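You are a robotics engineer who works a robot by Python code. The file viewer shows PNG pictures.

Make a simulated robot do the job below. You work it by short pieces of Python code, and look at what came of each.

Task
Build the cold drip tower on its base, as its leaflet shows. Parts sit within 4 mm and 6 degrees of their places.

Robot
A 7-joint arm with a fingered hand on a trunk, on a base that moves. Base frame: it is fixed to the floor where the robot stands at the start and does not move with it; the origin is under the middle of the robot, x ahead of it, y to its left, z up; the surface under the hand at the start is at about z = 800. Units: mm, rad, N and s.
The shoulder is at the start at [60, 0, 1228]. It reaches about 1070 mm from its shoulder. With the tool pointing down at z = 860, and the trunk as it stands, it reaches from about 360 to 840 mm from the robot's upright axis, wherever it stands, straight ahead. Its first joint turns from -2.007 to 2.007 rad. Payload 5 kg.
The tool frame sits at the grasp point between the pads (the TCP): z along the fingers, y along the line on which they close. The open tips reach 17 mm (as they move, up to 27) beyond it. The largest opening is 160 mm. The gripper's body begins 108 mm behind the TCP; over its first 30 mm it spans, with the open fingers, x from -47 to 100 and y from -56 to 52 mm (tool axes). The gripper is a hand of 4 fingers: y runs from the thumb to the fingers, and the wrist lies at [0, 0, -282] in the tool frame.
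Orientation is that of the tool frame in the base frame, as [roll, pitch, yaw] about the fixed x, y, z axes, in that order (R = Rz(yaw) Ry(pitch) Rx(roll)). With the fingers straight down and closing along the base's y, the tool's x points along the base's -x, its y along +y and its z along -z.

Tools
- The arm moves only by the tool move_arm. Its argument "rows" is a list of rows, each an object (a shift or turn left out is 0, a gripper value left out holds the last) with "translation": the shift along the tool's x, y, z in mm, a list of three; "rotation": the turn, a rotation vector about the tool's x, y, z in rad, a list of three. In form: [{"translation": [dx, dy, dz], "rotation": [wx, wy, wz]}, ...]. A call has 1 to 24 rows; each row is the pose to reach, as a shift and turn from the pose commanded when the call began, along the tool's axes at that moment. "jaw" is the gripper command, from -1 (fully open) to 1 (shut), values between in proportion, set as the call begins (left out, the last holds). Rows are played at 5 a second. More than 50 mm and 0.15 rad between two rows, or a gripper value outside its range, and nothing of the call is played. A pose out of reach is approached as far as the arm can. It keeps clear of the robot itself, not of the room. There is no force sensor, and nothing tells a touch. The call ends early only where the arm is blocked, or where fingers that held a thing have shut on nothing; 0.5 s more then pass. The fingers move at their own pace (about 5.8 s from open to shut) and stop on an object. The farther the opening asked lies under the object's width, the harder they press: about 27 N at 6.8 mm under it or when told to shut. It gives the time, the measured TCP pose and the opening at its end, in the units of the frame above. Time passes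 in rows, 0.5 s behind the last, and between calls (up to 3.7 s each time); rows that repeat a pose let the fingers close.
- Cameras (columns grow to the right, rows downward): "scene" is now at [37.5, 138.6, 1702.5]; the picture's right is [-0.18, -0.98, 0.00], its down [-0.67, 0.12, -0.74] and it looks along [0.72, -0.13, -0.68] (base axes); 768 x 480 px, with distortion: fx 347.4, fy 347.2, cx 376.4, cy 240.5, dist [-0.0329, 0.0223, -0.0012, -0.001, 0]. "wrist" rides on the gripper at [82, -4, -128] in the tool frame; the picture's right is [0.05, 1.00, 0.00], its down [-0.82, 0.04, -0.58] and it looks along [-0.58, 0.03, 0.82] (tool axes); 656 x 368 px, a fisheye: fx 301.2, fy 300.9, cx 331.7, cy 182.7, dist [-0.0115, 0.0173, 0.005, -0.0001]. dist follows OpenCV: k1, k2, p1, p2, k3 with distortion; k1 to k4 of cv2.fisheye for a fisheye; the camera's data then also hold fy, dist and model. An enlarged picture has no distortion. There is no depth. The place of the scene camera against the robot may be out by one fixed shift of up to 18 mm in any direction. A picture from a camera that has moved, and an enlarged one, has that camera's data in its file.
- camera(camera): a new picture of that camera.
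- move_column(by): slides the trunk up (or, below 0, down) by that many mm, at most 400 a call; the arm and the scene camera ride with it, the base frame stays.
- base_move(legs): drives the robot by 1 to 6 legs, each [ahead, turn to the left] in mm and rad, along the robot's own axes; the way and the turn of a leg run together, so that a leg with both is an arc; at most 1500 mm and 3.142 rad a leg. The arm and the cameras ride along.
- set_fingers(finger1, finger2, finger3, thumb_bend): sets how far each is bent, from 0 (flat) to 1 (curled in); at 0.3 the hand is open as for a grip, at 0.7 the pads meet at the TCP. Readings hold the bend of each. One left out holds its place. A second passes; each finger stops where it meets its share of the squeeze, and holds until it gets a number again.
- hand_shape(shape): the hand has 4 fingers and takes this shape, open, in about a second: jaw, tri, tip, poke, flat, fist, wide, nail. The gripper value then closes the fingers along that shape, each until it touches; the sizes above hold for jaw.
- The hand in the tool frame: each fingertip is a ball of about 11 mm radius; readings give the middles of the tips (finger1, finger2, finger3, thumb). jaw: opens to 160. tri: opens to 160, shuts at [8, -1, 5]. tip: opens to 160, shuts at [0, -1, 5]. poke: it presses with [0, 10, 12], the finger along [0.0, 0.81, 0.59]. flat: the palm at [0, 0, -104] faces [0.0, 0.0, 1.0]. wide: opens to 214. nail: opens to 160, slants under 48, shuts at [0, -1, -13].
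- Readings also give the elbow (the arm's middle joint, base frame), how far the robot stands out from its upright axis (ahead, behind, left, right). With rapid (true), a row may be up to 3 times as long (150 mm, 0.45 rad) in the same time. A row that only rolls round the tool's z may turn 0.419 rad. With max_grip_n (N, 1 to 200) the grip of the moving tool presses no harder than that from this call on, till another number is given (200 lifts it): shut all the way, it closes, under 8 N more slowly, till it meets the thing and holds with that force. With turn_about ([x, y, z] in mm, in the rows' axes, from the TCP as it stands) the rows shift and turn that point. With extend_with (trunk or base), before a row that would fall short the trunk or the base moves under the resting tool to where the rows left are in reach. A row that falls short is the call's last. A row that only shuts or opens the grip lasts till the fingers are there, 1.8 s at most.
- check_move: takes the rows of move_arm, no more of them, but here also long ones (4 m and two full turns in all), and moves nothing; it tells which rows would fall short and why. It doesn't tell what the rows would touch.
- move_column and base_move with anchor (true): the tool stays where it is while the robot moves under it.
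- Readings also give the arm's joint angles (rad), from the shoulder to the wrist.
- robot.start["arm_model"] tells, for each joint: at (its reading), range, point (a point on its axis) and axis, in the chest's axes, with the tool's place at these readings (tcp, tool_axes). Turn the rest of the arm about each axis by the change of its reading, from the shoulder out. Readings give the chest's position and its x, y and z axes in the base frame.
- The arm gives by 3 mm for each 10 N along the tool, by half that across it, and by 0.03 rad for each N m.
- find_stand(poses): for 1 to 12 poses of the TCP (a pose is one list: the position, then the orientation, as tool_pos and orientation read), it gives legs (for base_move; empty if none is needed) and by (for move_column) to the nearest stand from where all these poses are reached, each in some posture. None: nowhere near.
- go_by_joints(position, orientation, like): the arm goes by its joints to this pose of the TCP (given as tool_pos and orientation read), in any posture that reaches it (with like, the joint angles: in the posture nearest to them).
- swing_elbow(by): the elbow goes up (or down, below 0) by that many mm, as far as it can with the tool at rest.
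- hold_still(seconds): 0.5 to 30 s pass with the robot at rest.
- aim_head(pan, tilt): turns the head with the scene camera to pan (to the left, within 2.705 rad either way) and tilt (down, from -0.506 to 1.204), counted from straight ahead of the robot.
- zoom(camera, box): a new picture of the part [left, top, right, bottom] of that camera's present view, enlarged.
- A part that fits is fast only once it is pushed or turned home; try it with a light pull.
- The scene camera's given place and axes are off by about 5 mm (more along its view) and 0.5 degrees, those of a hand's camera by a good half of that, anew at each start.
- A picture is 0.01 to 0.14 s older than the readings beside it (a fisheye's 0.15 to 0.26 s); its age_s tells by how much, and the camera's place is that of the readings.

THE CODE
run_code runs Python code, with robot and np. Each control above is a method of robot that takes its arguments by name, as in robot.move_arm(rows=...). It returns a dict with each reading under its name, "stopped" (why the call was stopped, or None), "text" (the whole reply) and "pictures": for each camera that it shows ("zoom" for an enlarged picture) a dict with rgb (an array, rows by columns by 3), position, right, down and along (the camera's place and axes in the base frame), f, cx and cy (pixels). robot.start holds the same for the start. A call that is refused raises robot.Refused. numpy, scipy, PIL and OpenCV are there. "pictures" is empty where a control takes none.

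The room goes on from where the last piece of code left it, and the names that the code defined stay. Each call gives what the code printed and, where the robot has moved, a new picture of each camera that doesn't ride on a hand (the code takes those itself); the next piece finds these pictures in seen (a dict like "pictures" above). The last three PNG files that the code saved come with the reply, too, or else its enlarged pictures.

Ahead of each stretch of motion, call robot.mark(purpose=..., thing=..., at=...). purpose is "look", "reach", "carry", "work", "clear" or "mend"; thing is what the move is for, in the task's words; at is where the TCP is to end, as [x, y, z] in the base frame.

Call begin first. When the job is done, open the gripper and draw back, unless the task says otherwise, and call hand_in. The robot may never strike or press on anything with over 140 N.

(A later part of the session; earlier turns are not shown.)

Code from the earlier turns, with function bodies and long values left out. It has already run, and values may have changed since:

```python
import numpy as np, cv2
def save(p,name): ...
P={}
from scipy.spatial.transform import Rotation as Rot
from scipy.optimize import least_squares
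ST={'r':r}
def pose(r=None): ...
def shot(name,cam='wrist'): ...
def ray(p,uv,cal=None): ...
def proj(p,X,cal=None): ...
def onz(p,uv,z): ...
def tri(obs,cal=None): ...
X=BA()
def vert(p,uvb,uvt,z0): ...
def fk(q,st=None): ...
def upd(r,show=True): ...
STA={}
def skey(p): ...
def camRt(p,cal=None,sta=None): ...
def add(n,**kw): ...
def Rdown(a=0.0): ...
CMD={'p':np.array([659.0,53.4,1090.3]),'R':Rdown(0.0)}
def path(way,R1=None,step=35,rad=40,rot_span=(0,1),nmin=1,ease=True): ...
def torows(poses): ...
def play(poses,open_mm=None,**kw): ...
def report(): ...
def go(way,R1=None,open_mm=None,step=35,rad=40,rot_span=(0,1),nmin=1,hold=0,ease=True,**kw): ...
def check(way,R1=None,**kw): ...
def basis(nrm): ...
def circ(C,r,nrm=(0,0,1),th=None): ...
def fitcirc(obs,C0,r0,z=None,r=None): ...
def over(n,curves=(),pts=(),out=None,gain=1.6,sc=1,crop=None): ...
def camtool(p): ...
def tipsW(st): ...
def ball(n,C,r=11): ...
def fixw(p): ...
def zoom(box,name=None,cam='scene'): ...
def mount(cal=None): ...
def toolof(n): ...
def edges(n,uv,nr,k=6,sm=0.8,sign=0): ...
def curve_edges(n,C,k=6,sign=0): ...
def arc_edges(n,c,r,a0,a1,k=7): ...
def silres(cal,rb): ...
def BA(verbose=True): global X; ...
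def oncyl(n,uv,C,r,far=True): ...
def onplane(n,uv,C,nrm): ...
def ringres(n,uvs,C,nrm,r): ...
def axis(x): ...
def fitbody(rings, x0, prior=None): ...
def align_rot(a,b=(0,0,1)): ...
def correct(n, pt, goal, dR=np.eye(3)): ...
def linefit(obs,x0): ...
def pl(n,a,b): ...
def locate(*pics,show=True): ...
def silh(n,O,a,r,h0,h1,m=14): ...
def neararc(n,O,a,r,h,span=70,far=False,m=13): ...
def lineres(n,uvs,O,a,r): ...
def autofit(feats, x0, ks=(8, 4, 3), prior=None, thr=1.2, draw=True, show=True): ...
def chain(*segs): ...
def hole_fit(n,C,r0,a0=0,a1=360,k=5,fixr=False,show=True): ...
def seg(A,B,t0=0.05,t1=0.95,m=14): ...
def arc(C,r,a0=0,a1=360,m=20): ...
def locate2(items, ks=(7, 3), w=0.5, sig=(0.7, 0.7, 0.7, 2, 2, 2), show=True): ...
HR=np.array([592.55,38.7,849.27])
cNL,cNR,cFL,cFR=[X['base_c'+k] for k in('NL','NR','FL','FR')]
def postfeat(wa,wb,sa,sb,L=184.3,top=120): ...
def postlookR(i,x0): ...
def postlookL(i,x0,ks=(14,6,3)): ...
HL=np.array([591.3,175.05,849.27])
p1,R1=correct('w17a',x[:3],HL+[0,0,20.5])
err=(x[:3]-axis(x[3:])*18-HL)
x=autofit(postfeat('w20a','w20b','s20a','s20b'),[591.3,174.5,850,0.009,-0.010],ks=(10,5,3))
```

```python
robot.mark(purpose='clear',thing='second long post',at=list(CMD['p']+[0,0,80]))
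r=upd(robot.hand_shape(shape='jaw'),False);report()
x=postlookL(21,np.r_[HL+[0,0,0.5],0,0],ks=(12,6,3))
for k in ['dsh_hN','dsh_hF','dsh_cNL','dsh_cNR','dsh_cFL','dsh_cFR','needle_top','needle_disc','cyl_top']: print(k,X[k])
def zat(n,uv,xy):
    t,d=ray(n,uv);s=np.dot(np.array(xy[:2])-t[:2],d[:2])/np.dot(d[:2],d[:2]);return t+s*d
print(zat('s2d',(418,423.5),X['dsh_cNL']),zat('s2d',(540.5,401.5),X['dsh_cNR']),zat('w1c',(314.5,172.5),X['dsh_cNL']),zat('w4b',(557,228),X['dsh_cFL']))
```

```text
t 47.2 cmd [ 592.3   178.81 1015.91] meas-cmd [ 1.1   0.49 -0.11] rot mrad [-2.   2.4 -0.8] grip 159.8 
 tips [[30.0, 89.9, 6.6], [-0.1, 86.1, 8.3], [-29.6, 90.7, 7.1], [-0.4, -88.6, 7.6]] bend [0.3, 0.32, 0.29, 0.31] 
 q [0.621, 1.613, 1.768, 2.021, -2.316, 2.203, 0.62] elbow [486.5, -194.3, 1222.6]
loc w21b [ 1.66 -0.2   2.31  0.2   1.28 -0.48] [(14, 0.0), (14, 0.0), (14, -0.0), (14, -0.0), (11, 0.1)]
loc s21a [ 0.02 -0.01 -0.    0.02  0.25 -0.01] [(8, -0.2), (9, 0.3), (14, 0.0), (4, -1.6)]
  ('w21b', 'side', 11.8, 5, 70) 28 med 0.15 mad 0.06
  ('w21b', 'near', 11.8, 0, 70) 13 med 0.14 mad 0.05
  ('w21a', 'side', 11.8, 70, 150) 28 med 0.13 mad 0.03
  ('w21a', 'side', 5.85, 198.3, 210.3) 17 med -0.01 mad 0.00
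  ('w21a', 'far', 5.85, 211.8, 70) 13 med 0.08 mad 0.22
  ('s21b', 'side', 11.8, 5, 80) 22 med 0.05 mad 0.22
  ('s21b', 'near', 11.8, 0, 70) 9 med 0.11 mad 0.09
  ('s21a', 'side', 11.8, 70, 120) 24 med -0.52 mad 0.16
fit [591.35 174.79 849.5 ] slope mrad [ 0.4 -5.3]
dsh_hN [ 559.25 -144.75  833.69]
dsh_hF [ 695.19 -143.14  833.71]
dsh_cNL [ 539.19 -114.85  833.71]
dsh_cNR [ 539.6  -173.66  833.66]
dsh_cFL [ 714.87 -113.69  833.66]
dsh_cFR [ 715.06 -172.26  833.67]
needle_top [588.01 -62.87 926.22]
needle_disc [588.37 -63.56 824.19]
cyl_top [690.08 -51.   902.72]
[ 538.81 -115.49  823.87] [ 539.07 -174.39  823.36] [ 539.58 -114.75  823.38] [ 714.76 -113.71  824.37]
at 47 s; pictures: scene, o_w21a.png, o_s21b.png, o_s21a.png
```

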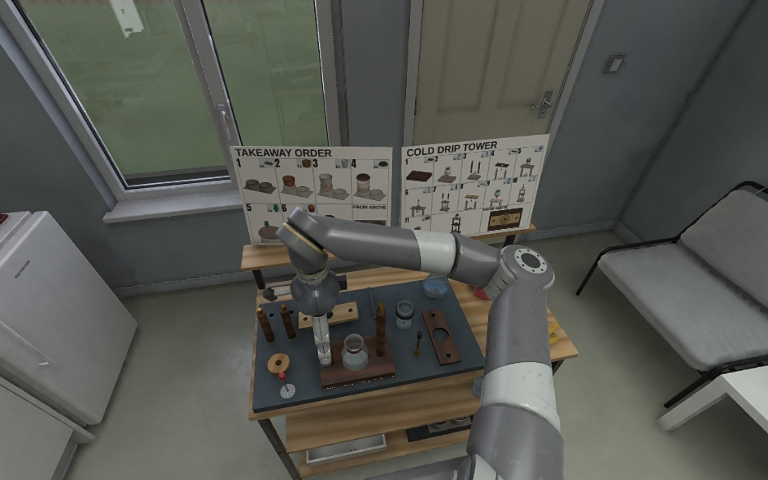

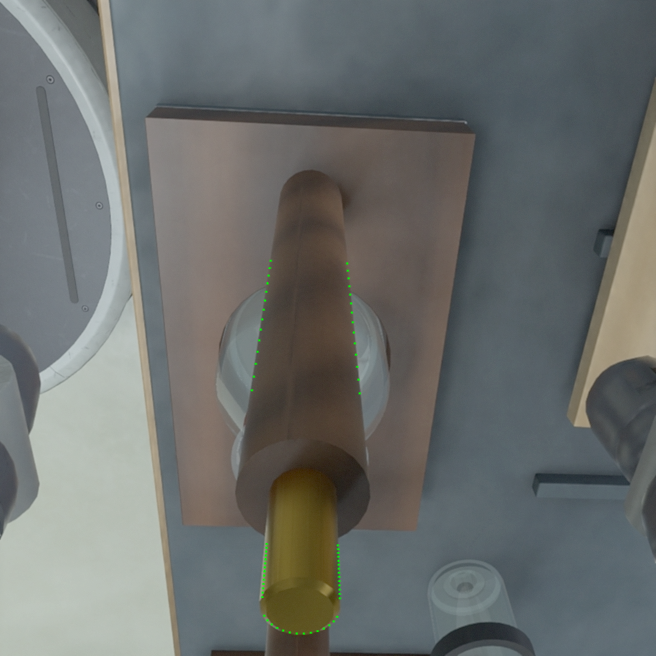

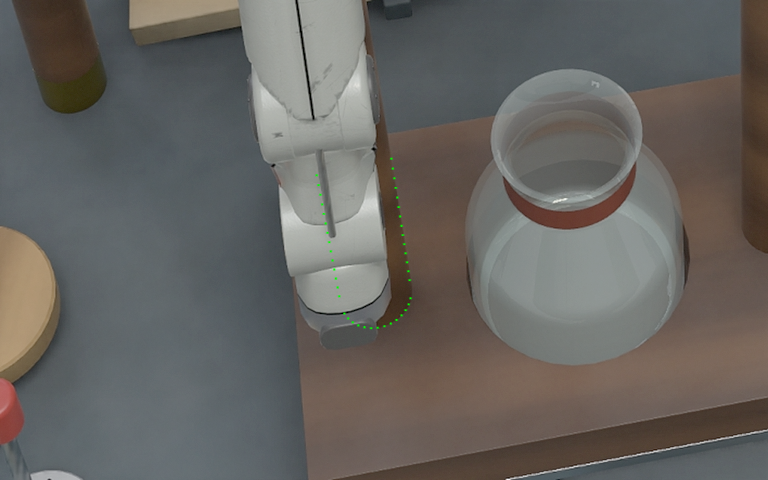

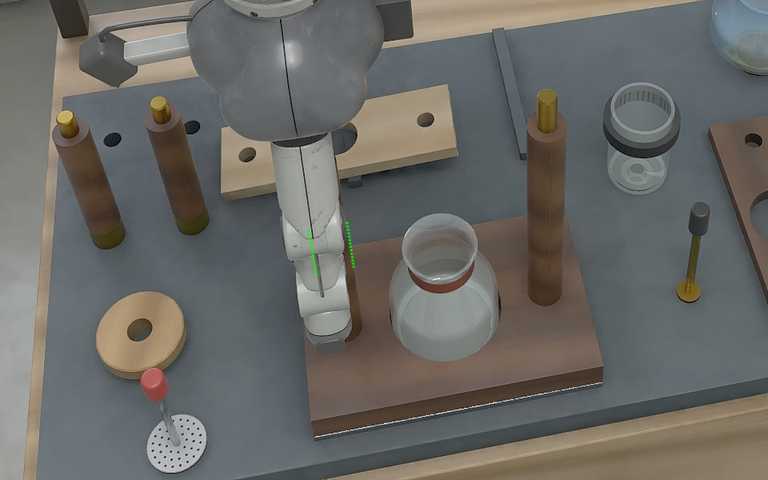

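```python
print(tri([('s2c',(575,97)),('w3b',(257.5,581.5)),('w4b',(350,527))]))
print(zat('s17a',(112.5,139.5),[794.6,338.7]),zat('s17a',(192,127.5),[794.9,278.4]))
print(tri([('w16a',(494,174)),('s17a',(63.5,97)),('w11a',(613,109))]))
print('rail foot',zat('s2c',(155,358),X['rail_N']),X['rail_N'])
dv=X['dsh_hF']-X['dsh_hN'];ang=np.arctan2(dv[1],dv[0]);DC=(X['dsh_hF']+X['dsh_hN'])/2;print(ang,DC,np.linalg.norm(dv))
for n in ['s2d','w1c']:
    hole_fit(n,X['dsh_hN'],6.6);hole_fit(n,X['dsh_hF'],6.6);hole_fit(n,DC,23,k=8)
def tiltx(R,a): return R@Rot.from_rotvec([a,0,0]).as_matrix()
RS=tiltx(Rdown(-np.pi+ang),-0.025)
print(np.array([[0,41,6.2],[0,-42,4.4]])@RS.T)
tgt=np.array([DC[0]-1.5,DC[1]-1.2,850])
p=CMD['p'];way=[[p[0],p[1],1098],[tgt[0],tgt[1],1098],tgt]
check(way,RS,rot_span=(.2,.65))
```

```text
(array([ 848.01, -239.39,  823.43]), array([0.21, 0.2 , 0.14]))
[794.43 339.26 821.56] [794.8  278.88 821.42]
(array([842.92, 378.8 , 822.32]), array([0.58, 0.39, 0.78]))
rail foot [718.08  27.98 822.72] [718.06  27.9  830.36]
0.011841408658276955 [ 627.22 -143.95  833.7 ] 135.94729158142982
s2d circle [ 559.47 -144.59    6.69] off [0.22 0.16] n 30 mad 0.02
s2d circle [ 695.59 -143.13    6.6 ] off [0.4  0.01] n 30 mad 0.02
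s2d circle [ 627.49 -143.79   23.91] off [0.27 0.16] n 30 mad 0.01
w1c circle [ 559.26 -144.66    6.68] off [0.   0.09] n 30 mad 0.03
w1c circle [ 695.2  -143.38    6.47] off [ 0.01 -0.23] n 30 mad 0.01
w1c circle [ 627.18 -143.92   23.88] off [-0.04  0.03] n 30 mad 0.02
[[  0.49 -41.14  -5.17]
 [ -0.5   41.87  -5.45]]
every row is in reach
fingertips at the last pose, as now bent (base frame): [[658.0, -235.0, 846.0], [628.0, -231.0, 844.0], [598.0, -236.0, 845.0], [626.0, -57.0, 841.0]]
at 47 s; pictures: scene
```

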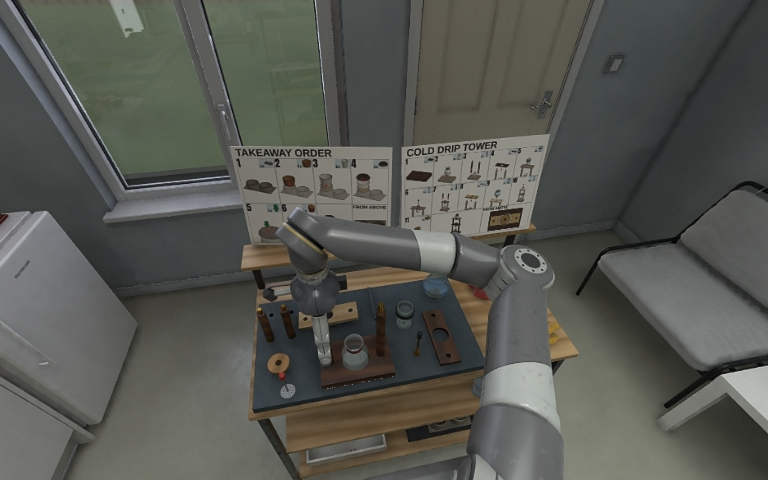

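```python
robot.mark(purpose='reach',thing='dark shelf',at=[tgt[0],tgt[1],839])
r=go(way,RS,open_mm=76,step=39,rad=32,rot_span=(.2,.62),hold=1)
shot('w22');zoom([190,0,470,280],'w22a','wrist');zoom([370,290,498,370],'s22a')
```

```text
t 53.2 cmd [ 625.72 -145.15  850.  ] meas-cmd [ 1.08  1.85 -3.5 ] rot mrad [1.3 6.  0.2] grip 76.3 
 tips [[29.7, 48.3, 5.2], [0.2, 47.8, 7.3], [-30.2, 48.0, 6.2], [-0.4, -51.0, 4.2]] bend [0.51, 0.51, 0.51, 0.51] 
 q [1.279, 1.806, 1.489, 1.93, -2.468, 1.946, 1.583] elbow [294.6, -344.9, 1133.8]
at 53 s; pictures: scene, w22.png, w22a.png, s22a.png
```

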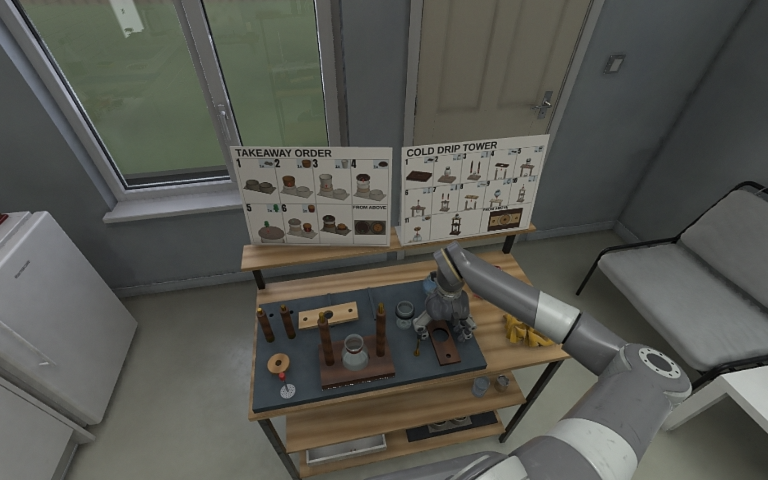

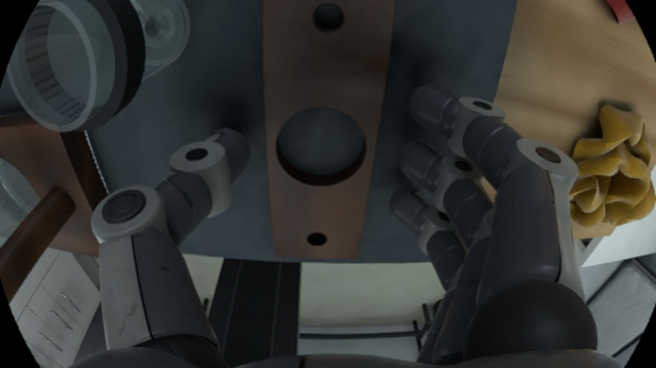

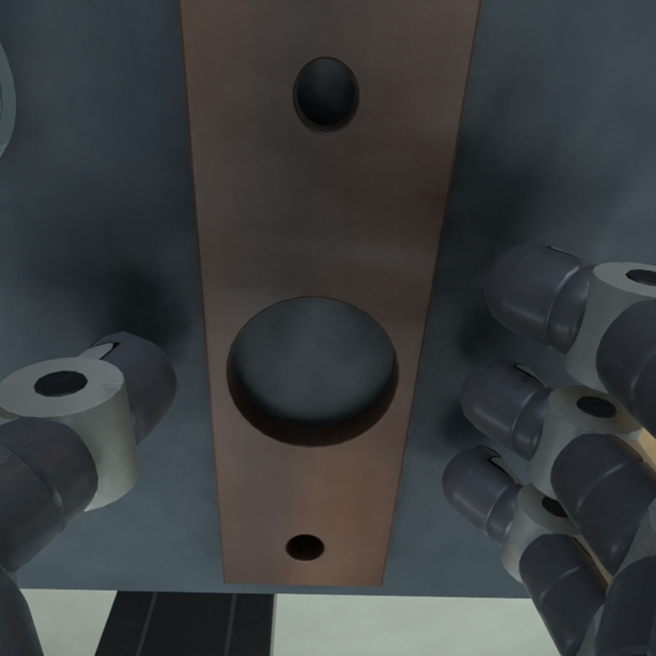

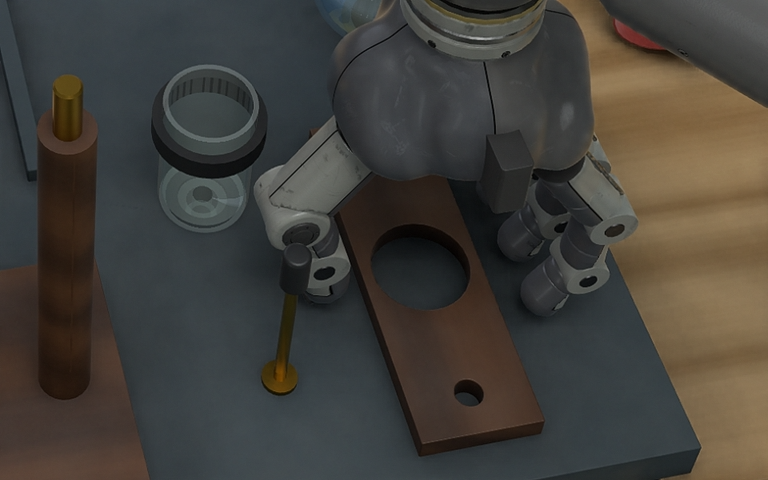

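```python
def larc(cx,r,a0=0,a1=360,m=24,z=0): return circ([cx,0,z],r,th=np.radians(np.linspace(a0,a1,m)))
def posefit(items,O,R,ks=(12,6,3),sig=(20,20,20,100,100,100),thr=1.0,show=True,draw=True):
    O0,R0=np.array(O,float),R;x=np.zeros(6)
    def T(x): return O0+x[:3],Rot.from_rotvec(x[3:]/1000).as_matrix()@R0
    for k in ks:
        O,R=T(x);D=[]
        for it in items:
            n,c=it[:2];uv=proj(n,O+c@R.T);tg=np.gradient(uv,axis=0);nr=np.stack([tg[:,1],-tg[:,0]],1);nr/=np.linalg.norm(nr,axis=1)[:,None]
            e,s=edges(n,uv,nr,k);g=s>thr;D.append((n,c[g],e[g],nr[g],it[2] if len(it)>2 else 1))
        def parts(x):
            O,R=T(x);return [((proj(n,O+c@R.T)-e)*nr).sum(1)*w if len(c) else np.zeros(0) for n,c,e,nr,w in D]
        x=least_squares(lambda x:np.concatenate(parts(x)+[x/sig]),x,loss='cauchy',f_scale=max(1,k/3)).x
    O,R=T(x)
    if show: print('pose',O,'rot mrad',(Rot.from_matrix(R).as_euler('xyz')*1000).round(1),[(len(p_),round(float(np.median(p_)),1),round(float(np.median(np.abs(p_))),1)) if len(p_) else None for p_ in parts(x)])
    if draw:
        for n in dict.fromkeys(it[0] for it in items): over(n,[O+it[1]@R.T for it in items if it[0]==n])
    return O,R
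add('w22a',dsh_hF=(326,95.5),dsh_hN=(305,547.5),dsh_cNL=(223.5,583),dsh_cNR=(383,586.5))
locate('w22a')
HW=29.35;HLn=87.8
Rz=lambda a:Rot.from_euler('z',a).as_matrix()
it=[('w22a',larc(68,6.68)),('w22a',larc(-68,6.68)),('w22a',larc(0,23.9,m=40)),('w22a',seg([-HLn,HW,0],[HLn,HW,0])),('w22a',seg([-HLn,-HW,0],[HLn,-HW,0])),('w22a',seg([-HLn,HW,0],[-HLn,-HW,0]))]
O,R=posefit(it,DC,Rz(ang),ks=(6,4,2))
tp,tR=toolof('w22a');print(tp,'shelf in tool',tR.T@(O-tp),'tips in shelf',(tp+np.array([[30,48,6.2],[0,48,6.2],[-30,48,6.2],[0,-50.7,4.4]])@tR.T-O)@R)
print('thickness',O[2]-oncyl('w22a',(311,423),O,23.9)[2])
```

```text
locate ('w22a',) [ 2.24 -1.05 -2.83  0.7   0.57  0.95] [ 1.7  0.1  0.4 -0.6 -0.3  0.5 -1.3 -0.1]
pose [ 627.2  -143.61  833.53] rot mrad [1.  1.4 4.6] [(16, 0.5, 0.5), (24, -0.4, 0.4), (36, 0.5, 0.5), (5, 1.1, 1.1), (7, -1.7, 1.7), (14, -0.1, 0.2)]
[ 628.95 -147.43  847.71] shelf in tool [-1.64 -4.18 14.09] tips in shelf [[ 32.02 -51.75   9.11]
 [  2.02 -51.95   9.2 ]
 [-27.98 -52.16   9.28]
 [  1.36  46.76   8.5 ]]
thickness 12.706675979494776
at 53 s; pictures: o_w22a.png
```

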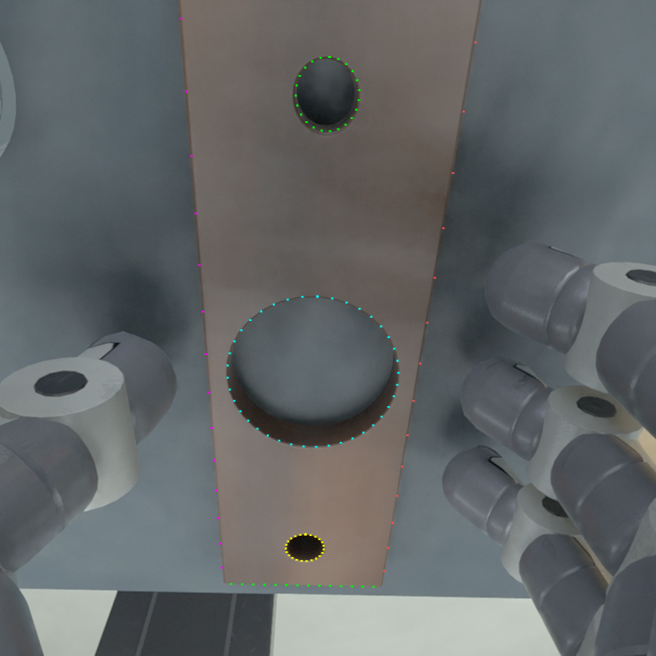

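```python
p=CMD['p']+[-1.7,2.6,-9.8]
robot.mark(purpose='reach',thing='dark shelf',at=list(p))
r=go([p],nmin=2)
r=play([(p,CMD['R'])],open_mm=0,max_grip_n=22)
zoom([190,0,470,280],'w23a','wrist');zoom([370,290,498,370],'s23a')
def shelf_in_tool(n,O,R,big=23.9,ks=(14,7,3),hr=6.68,draw=True):
    it=[(n,larc(68,hr)),(n,larc(-68,hr)),(n,larc(0,big,m=40)),(n,seg([-HLn,HW,0],[HLn,HW,0])),(n,seg([-HLn,-HW,0],[HLn,-HW,0])),(n,seg([-HLn,HW,0],[-HLn,-HW,0]))]
    O,R=posefit(it,O,R,ks=ks,draw=draw);tp,tR=toolof(n)
    print(tp,'shelf in tool',tR.T@(O-tp),'tips in shelf\n',(tp+np.array(P[n]['st']['fingertips'])@tR.T-O)@R)
    return tR.T@(O-tp),tR.T@R
STA[P['w23a']['_k']]=STA[P['w22a']['_k']]*[1,0,0,1,1,1]
So,SR=shelf_in_tool('w23a',DC,Rz(ang))
```

```text
t 54.1 cmd [ 624.02 -142.55  840.2 ] meas-cmd [ 1.48 -0.05  1.4 ] rot mrad [12.4 -0.9 -0.8] grip 75.0 
 tips [[29.7, 48.3, 5.2], [0.2, 47.8, 6.5], [-30.2, 48.0, 6.2], [-0.3, -50.3, 4.1]] bend [0.51, 0.51, 0.51, 0.51] 
 q [1.286, 1.819, 1.485, 1.93, -2.468, 1.934, 1.587] elbow [292.0, -348.5, 1127.8]
t 56.6 cmd [ 624.02 -142.55  840.2 ] meas-cmd [0.78 0.55 1.4 ] rot mrad [12.4  1.2  1.2] grip 54.4 
 tips [[30.0, 26.7, 5.8], [0.1, 28.3, 5.7], [-30.5, 28.1, 5.9], [1.4, -49.3, 3.3]] bend [0.62, 0.62, 0.61, 0.51] 
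 q [1.283, 1.817, 1.484, 1.93, -2.468, 1.936, 1.587] elbow [294.5, -348.9, 1132.0]
pose [ 629.58 -145.4   836.75] rot mrad [103.7  50.8  15. ] [(4, -0.2, 0.4), (4, -0.3, 1.4), (10, -0.7, 1.0), (2, 0.6, 0.6), (6, 0.1, 0.3), (9, -0.3, 0.8)]
[ 625.22 -145.46  841.51] shelf in tool [ 4.36 -0.08  4.75] tips in shelf
 [[ 25.56 -26.66   3.4 ]
 [ -4.32 -28.3    2.19]
 [-34.87 -28.18   0.43]
 [ -2.83  49.05  -4.5 ]]
at 57 s; pictures: scene, w23a.png, s23a.png, o_w23a.png
```

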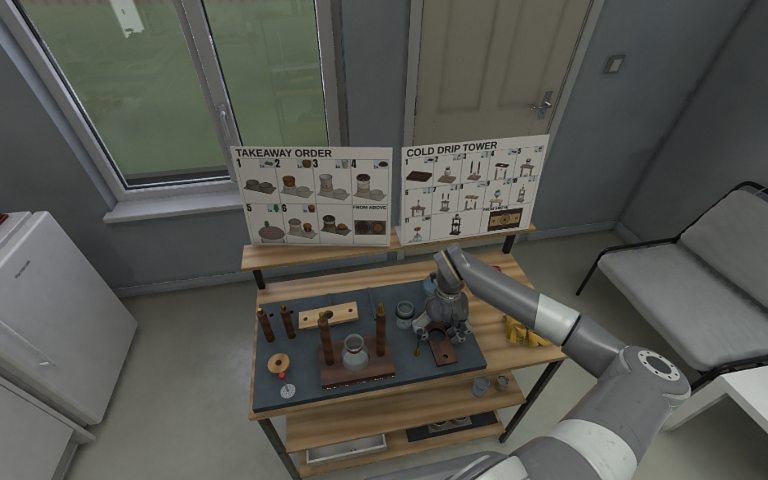

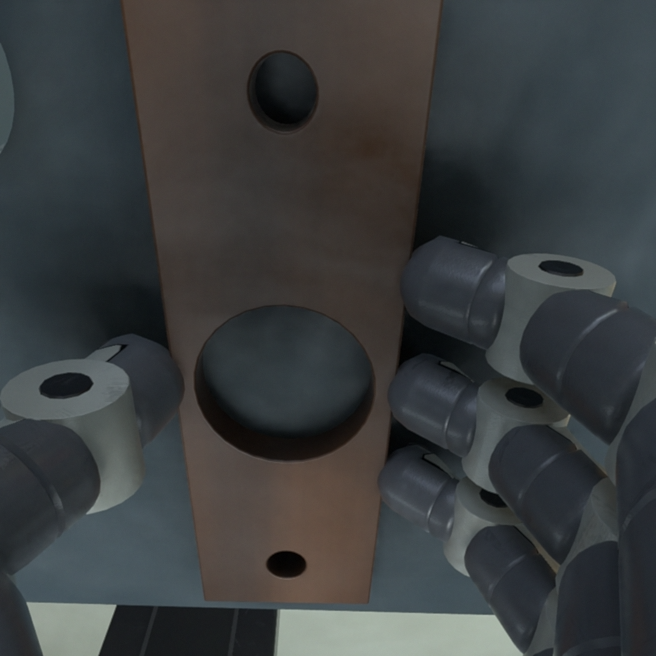

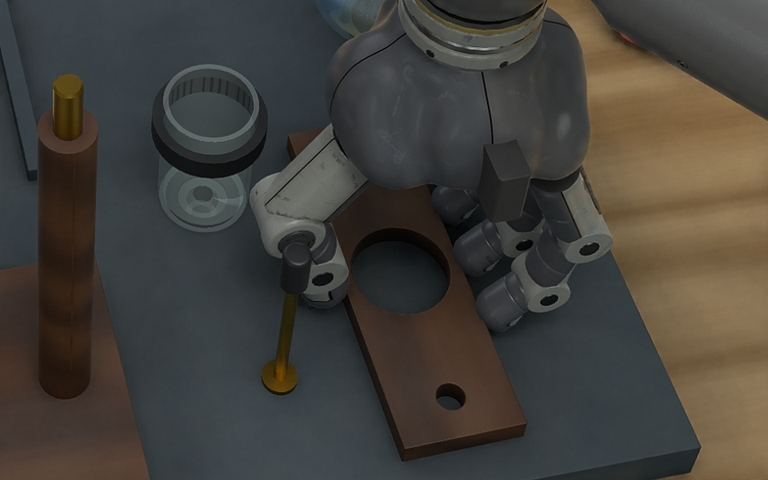

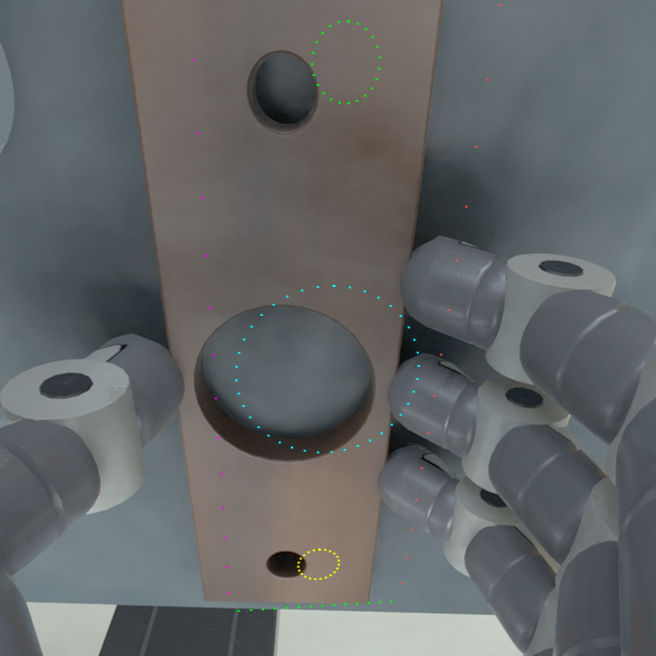

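```python
So,SR=shelf_in_tool('w23a',DC+[-1,11,0],Rz(0.01),ks=(10,6,3),draw=False)
p=CMD['p'].copy()
robot.mark(purpose='carry',thing='dark shelf',at=[600,107,1052])
r=play([(p+[0,0,d],CMD['R']) for d in (4,10,18,26)])
zoom([190,0,470,280],'w24a','wrist');zoom([370,290,498,370],'s24a')
tp,tR=toolof('w24a');So,SR=shelf_in_tool('w24a',tp+tR@So,tR@SR)
```

```text
pose [ 624.17 -134.06  835.73] rot mrad [-7.6  0.8 25.5] [(19, 1.1, 1.1), (24, -0.4, 0.4), (40, 0.5, 0.5), (12, 1.4, 1.4), (12, -1.4, 1.4), (14, -0.1, 0.1)]
[ 625.22 -145.46  841.51] shelf in tool [ -0.91 -11.49   5.61] tips in shelf
 [[ 30.38 -38.61   0.08]
 [  0.46 -39.8    0.19]
 [-30.13 -39.18  -0.02]
 [  2.83  37.79   2.05]]
t 57.9 cmd [ 624.02 -142.55  866.2 ] meas-cmd [ 1.88  0.75 -0.6 ] rot mrad [3.3 5.  1.2] grip 54.4 
 tips [[30.0, 26.7, 5.8], [0.1, 28.3, 5.7], [-30.5, 28.1, 5.9], [1.4, -49.3, 3.3]] bend [0.62, 0.62, 0.61, 0.51] 
 q [1.278, 1.772, 1.51, 1.95, -2.436, 1.96, 1.592] elbow [295.3, -352.4, 1148.1]
pose [ 624.34 -131.89  860.37] rot mrad [-14.5   0.3  27.2] [(20, 0.8, 0.8), (22, -0.4, 0.4), (40, 0.3, 0.4), (12, 2.2, 2.2), (12, -2.1, 2.1), (14, 0.0, 0.2)]
[ 625.44 -143.07  866.08] shelf in tool [ -0.94 -11.32   5.46] tips in shelf
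 [[ 30.36 -38.48  -0.15]
 [  0.44 -39.63   0.07]
 [-30.15 -38.98  -0.02]
 [  2.91  37.96   1.84]]
at 58 s; pictures: scene, w24a.png, s24a.png, o_w24a.png
```

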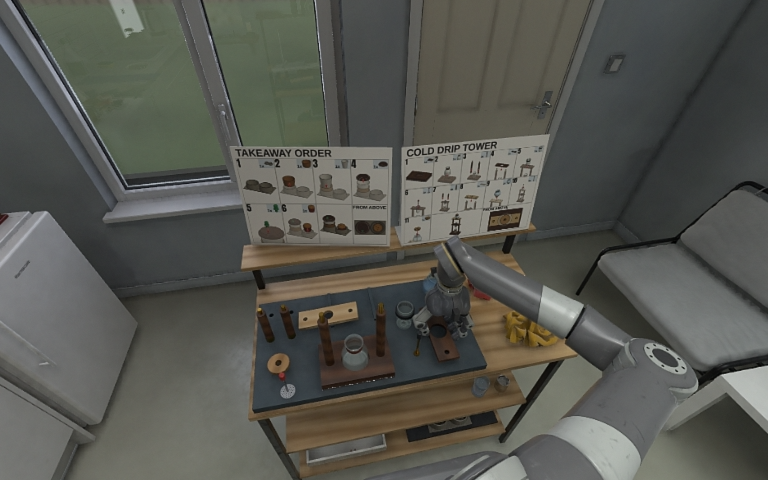

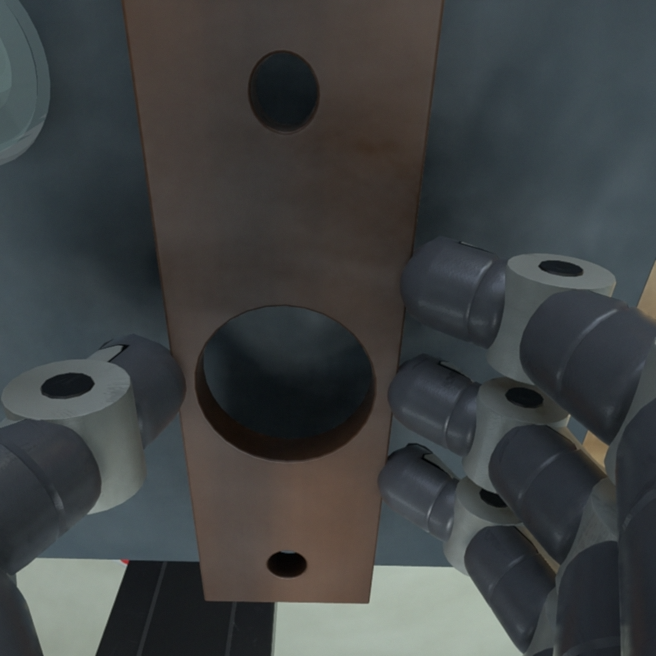

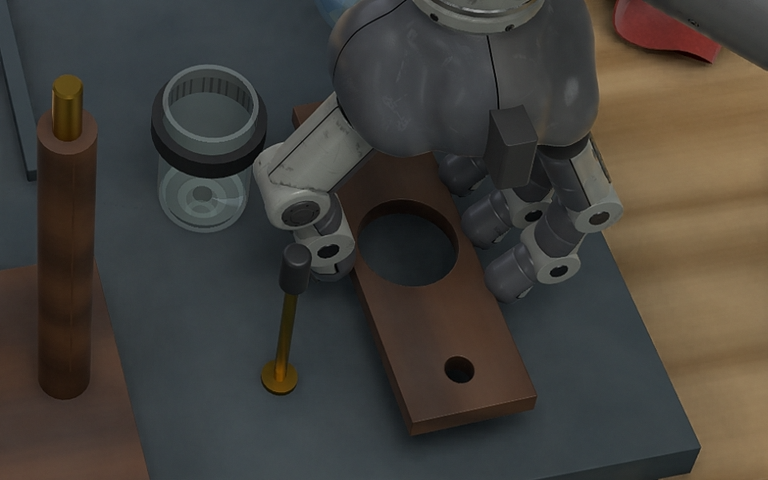

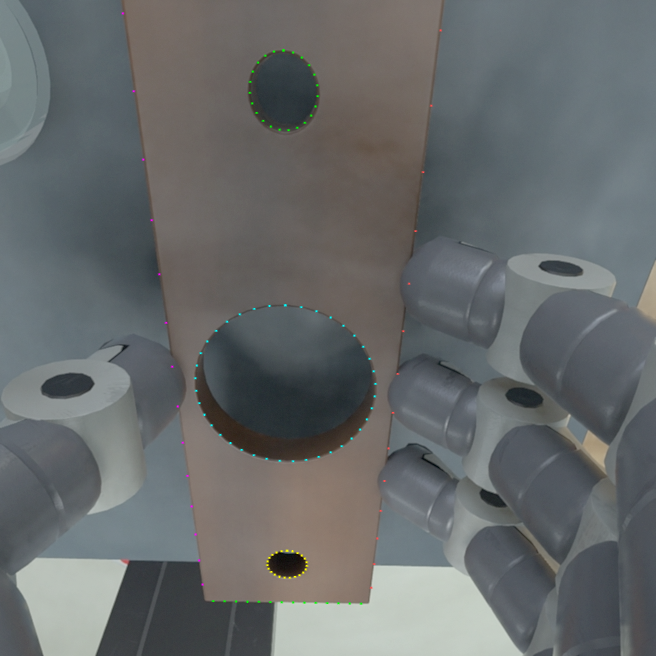

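```python
zoom([305,290,401,380],'s24b')
locate2([('s24b',seg(cNL,cFL,.05,.7)),('s24b',seg(cNL,cNR,.3,.95)),('s24b',seg(cNR,cFR,.05,.8))],ks=(6,4,3))
PG=[]
for H in (HR,HL):
    x=autofit([('s24b','side',11.8,5,175),('s24b','near',11.8,0,70),('s24b','far',5.85,211.8,70),('s24b','side',5.85,200,210)],np.r_[H,0,0],prior=lambda x:[(x[2]-849.3)*5],draw=False,show=False)
    PG.append(x[:3]+axis(x[3:])*212.7);print(x[:3],x[3:]*1000,PG[-1])
PR=np.array([592.6,38.8,1062.]);PL=np.array([591.3,174.8,1062.])
TC=(PR+PL)/2;TA=np.arctan2(*(PL-PR)[1::-1])
Rt=Rz(TA)@SR.T;pt=TC+[0,0,20]-Rt@So-[2.5,-0.5,0];print(pt,TA)
p=CMD['p'];way=[[p[0],p[1],1112],[pt[0],pt[1],1112],pt]
check(way,Rt,rot_span=(.3,.8))
r=go(way,Rt,step=33,rad=60,rot_span=(.3,.8),hold=1)
shot('w25');zoom([190,0,470,280],'w25a','wrist');zoom([290,270,418,390],'s25a')
```

```text
loc s24b [ 0.    0.08  0.3  -0.01  0.03 -0.04] [(12, -0.5), (11, 0.0), (14, 0.5)]
[593.07  38.63 849.3 ] [ 4.48 -1.31] [ 594.02   38.35 1062.  ]
[591.59 174.77 849.3 ] [5.79 1.41] [ 592.82  175.07 1062.  ]
[ 600.73  108.19 1087.54] 1.5803548592068386
every row is in reach
fingertips at the last pose, as now bent (base frame): [[629.0, 138.0, 1082.0], [630.0, 108.0, 1082.0], [630.0, 78.0, 1082.0], [553.0, 109.0, 1084.0]]
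t 62.7 cmd [ 600.73  108.19 1087.54] meas-cmd [ 1.27 -1.19 -0.74] rot mrad [-0.3 -3.6 -2.4] grip 54.4 
 tips [[30.0, 26.7, 5.8], [0.1, 28.3, 5.7], [-30.5, 28.1, 5.9], [1.4, -49.3, 3.3]] bend [0.62, 0.62, 0.61, 0.51] 
 q [0.817, 1.344, 1.778, 2.011, -1.969, 2.037, 0.555] elbow [431.8, -249.5, 1322.3]
at 63 s; pictures: scene, w25.png, w25a.png, s25a.png
```

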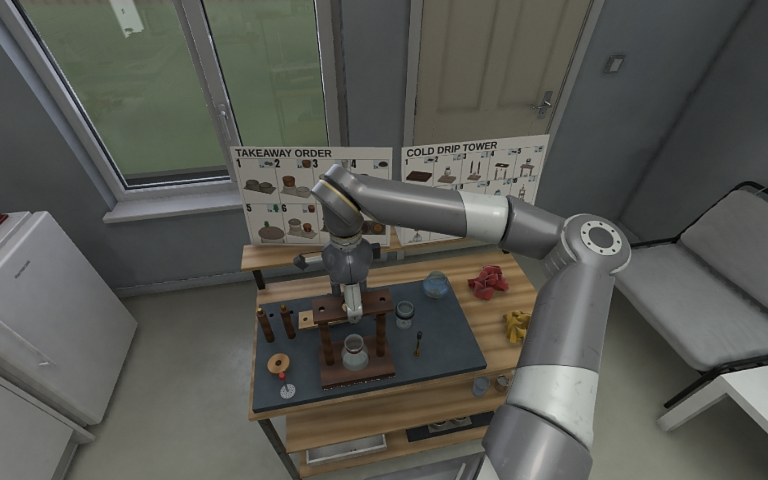

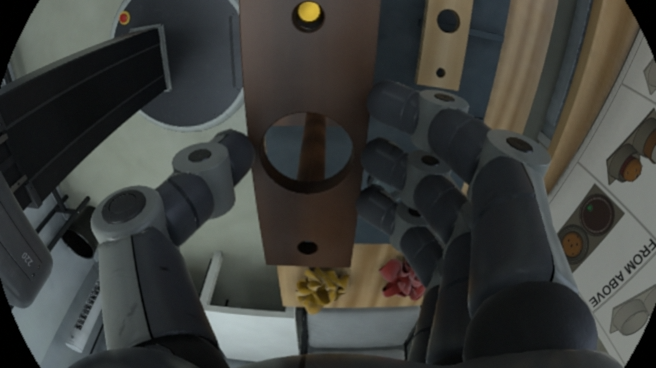

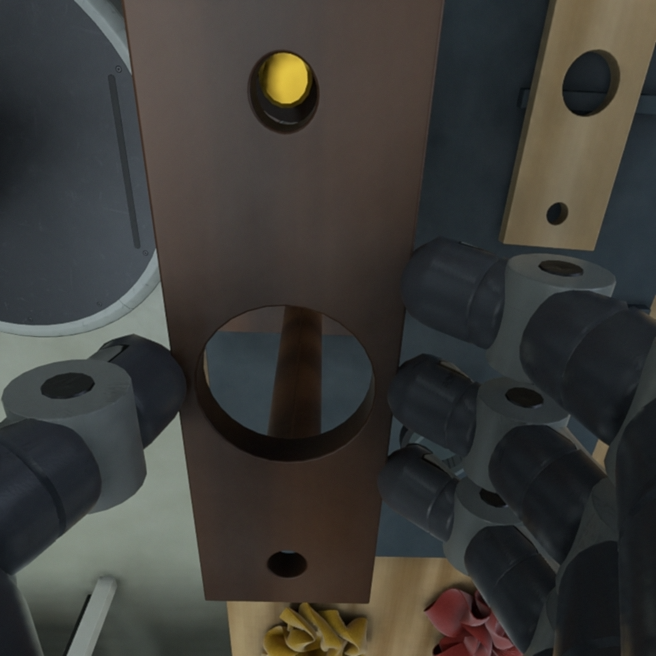

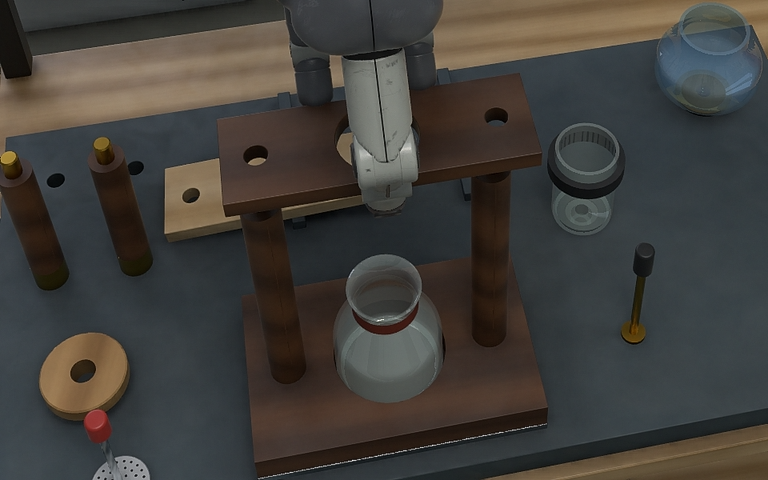

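```python
UP=np.array([0,0,1.])
def shelflook(i,zexp):
    wa,wb,sa='w%da'%i,'w%db'%i,'s%da'%i
    zoom([190,0,470,280],wa,'wrist');zoom([290,270,418,390],sa);zoom([270,0,350,60],wb,'wrist')
    locate2([(wa,arc(X['lsh_hR'],6.6),.5),(wa,seg(X['lsh_cNR'],X['lsh_cFR']),.3),(wb,arc(PL,5.0),.5)],ks=(14,8,4),sig=(1.5,1.5,1.5,3,3,3))
    tp,tR=toolof(wa);O=tp+tR@So
    hs=np.linspace(5,180,60);vis=[h for h in hs if np.linalg.norm(onz(wa,proj(wa,HR+[0,0,h]),O[2])[:2]-O[:2])<19 and np.linalg.norm(onz(wa,proj(wa,HR+[0,0,h]),O[2]-12)[:2]-O[:2])<19]
    s1,s2=silh(wa,np.array([PR[0],PR[1],849.3]),UP,11.85,vis[0],vis[-1])
    it=[(wa,arc(X['lsh_hR'],6.6),.3),(wa,seg(X['lsh_cNR'],X['lsh_cFR']),.2),(wb,arc(PL,5.0),1),(wa,s1,2),(wa,s2,2)]
    locate2(it,ks=(6,4,3),sig=(1.5,1.5,1.5,3,3,3))
    tp,tR=toolof(wa)
    O,R=posefit([(wb,larc(68,6.7)),(wa,larc(-68,6.7)),(wa,larc(0,23.9,m=40)),(wa,seg([-HLn,HW-.4,0],[HLn,HW-.4,0])),(wa,seg([-HLn,-HW+.4,0],[HLn,-HW+.4,0])),(wa,seg([-HLn,HW,0],[-HLn,-HW,0]))],tp+tR@So,tR@SR,ks=(6,4,3),draw=False)
    print('wrist: L hole-peg',O+R@[68,0,0]-PL,'R hole-peg',O+R@[-68,0,0]-PR)
    locate2([(sa,seg(cNL,cFL,.05,.7)),(sa,seg(cNL,cNR,.3,.95)),(sa,seg(cNR,cFR,.05,.8))],ks=(6,4,3))
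    O2,R2=posefit([(sa,larc(68,6.7)),(sa,larc(-68,6.7))],O,R,ks=(6,4,3),sig=(20,20,.01,.01,.01,100),draw=False)
    print('scene: L hole-peg',O2+R2@[68,0,0]-PG[1],'R hole-peg',O2+R2@[-68,0,0]-PG[0])
    over(wa,[c[1] for c in it if c[0]==wa]+[O+larc(-68,6.7)@R.T]);over(wb,[arc(PL,5.0,m=40),arc(PL-[0,0,.9],5.85,m=40),O+larc(68,6.7,m=40)@R.T,O+larc(68,6.5,m=40,z=-11.8)@R.T])
    return O,R
O,R=shelflook(25,1082)
```

```text
loc w25a [ 0.73 -0.   -0.87 -1.66 -0.04  1.3 ] [(20, -0.2), (14, -0.3), (8, -0.4)]
loc w25a [ 0.88  0.18 -0.27 -0.48  0.91  0.03] [(20, -0.1), (14, -1.0), (16, -0.2), (14, -0.1), (14, 0.3)]
pose [ 592.67  105.67 1082.82] rot mrad [  -5.5   -6.3 1577.1] [(16, 0.4, 0.7), (24, -0.3, 0.3), (39, -0.5, 0.6), (13, -0.4, 0.6), (13, 0.8, 0.9), (13, 0.2, 0.2)]
wrist: L hole-peg [ 0.94 -1.13 21.25] R hole-peg [ 0.5  -1.12 20.4 ]
loc s25a [-0.02  0.05  0.2   0.04 -0.08  0.05] [(14, -0.4), (14, 0.0), (14, 0.4)]
pose [ 591.01  103.98 1082.82] rot mrad [  -5.5   -6.3 1589.3] [(22, -0.1, 0.2), (22, -0.2, 0.2)]
scene: L hole-peg [-3.07 -3.1  21.26] R hole-peg [-1.75 -2.37 20.4 ]
at 63 s; pictures: w25b.png, o_w25a.png, o_w25b.png
```

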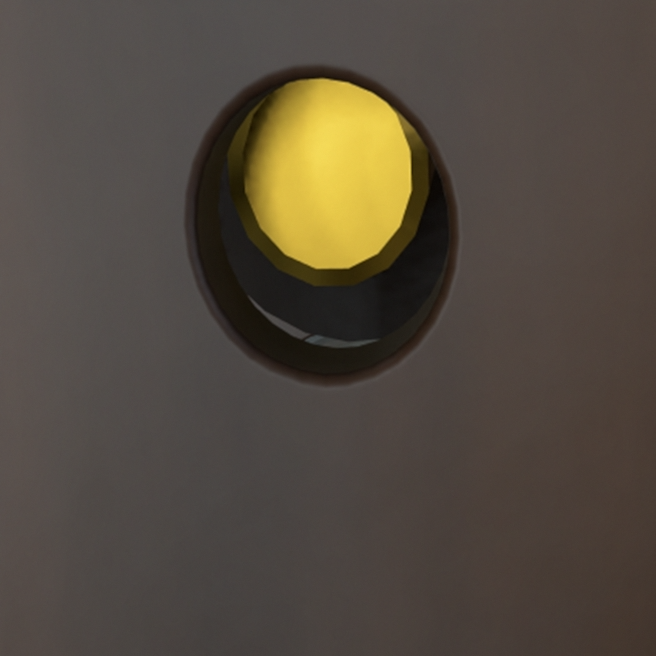

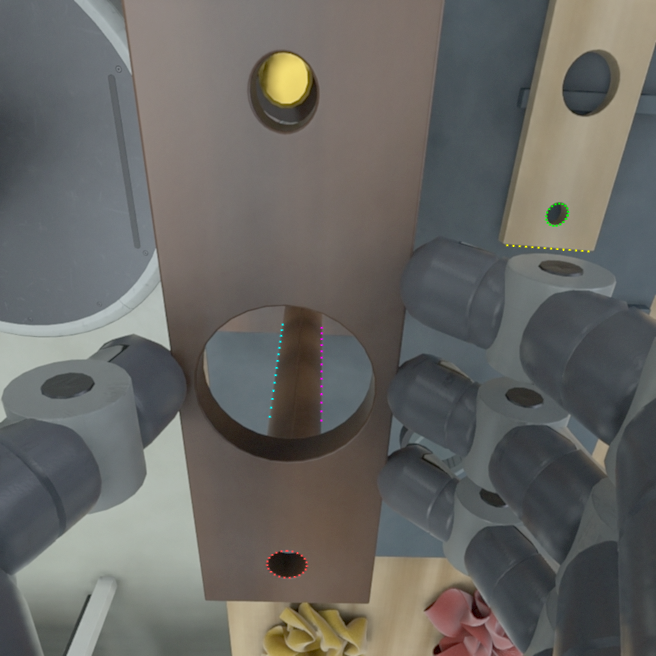

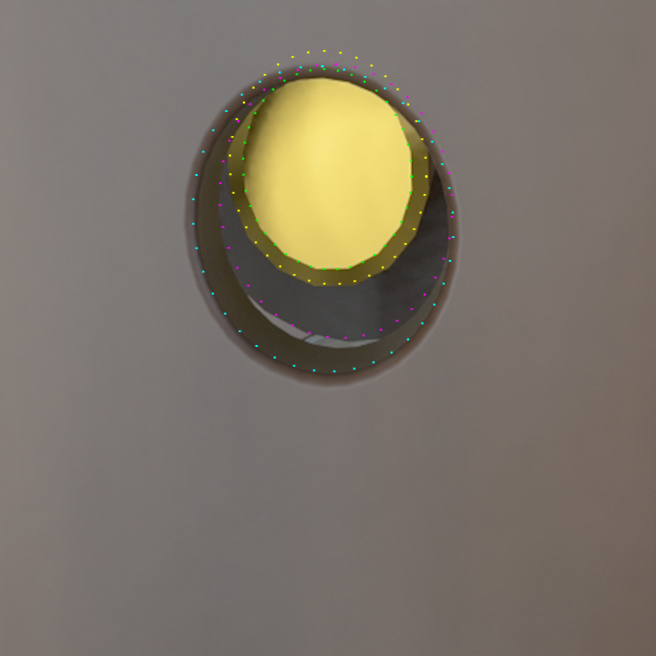

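```python
zoom([305,283,401,343],'s25b')
def rect(O,R): return [O+seg(a,b,0,1,20)@R.T for a,b in [([-HLn,HW,0],[HLn,HW,0]),([-HLn,-HW,0],[HLn,-HW,0]),([-HLn,HW,0],[-HLn,-HW,0]),([HLn,HW,0],[HLn,-HW,0])]]
over('s25b',[np.concatenate(rect(O,R)+[O+larc(68,6.7)@R.T,O+larc(-68,6.7)@R.T])]+silh('s25b',HR,UP,11.8,5,160)+silh('s25b',HL,UP,11.8,5,160))
print(P['s25b']['position'],P['s24b']['position'],ST['r']['chest position'],ST['r']['head pan, tilt'])
```

```text
[ 125.6  138.2 1703.2] [ 125.6  138.3 1702.9] [89.0, -1.1, 1229.0] [-0.183, 0.744]
at 63 s; pictures: s25b.png, o_s25b.png
```

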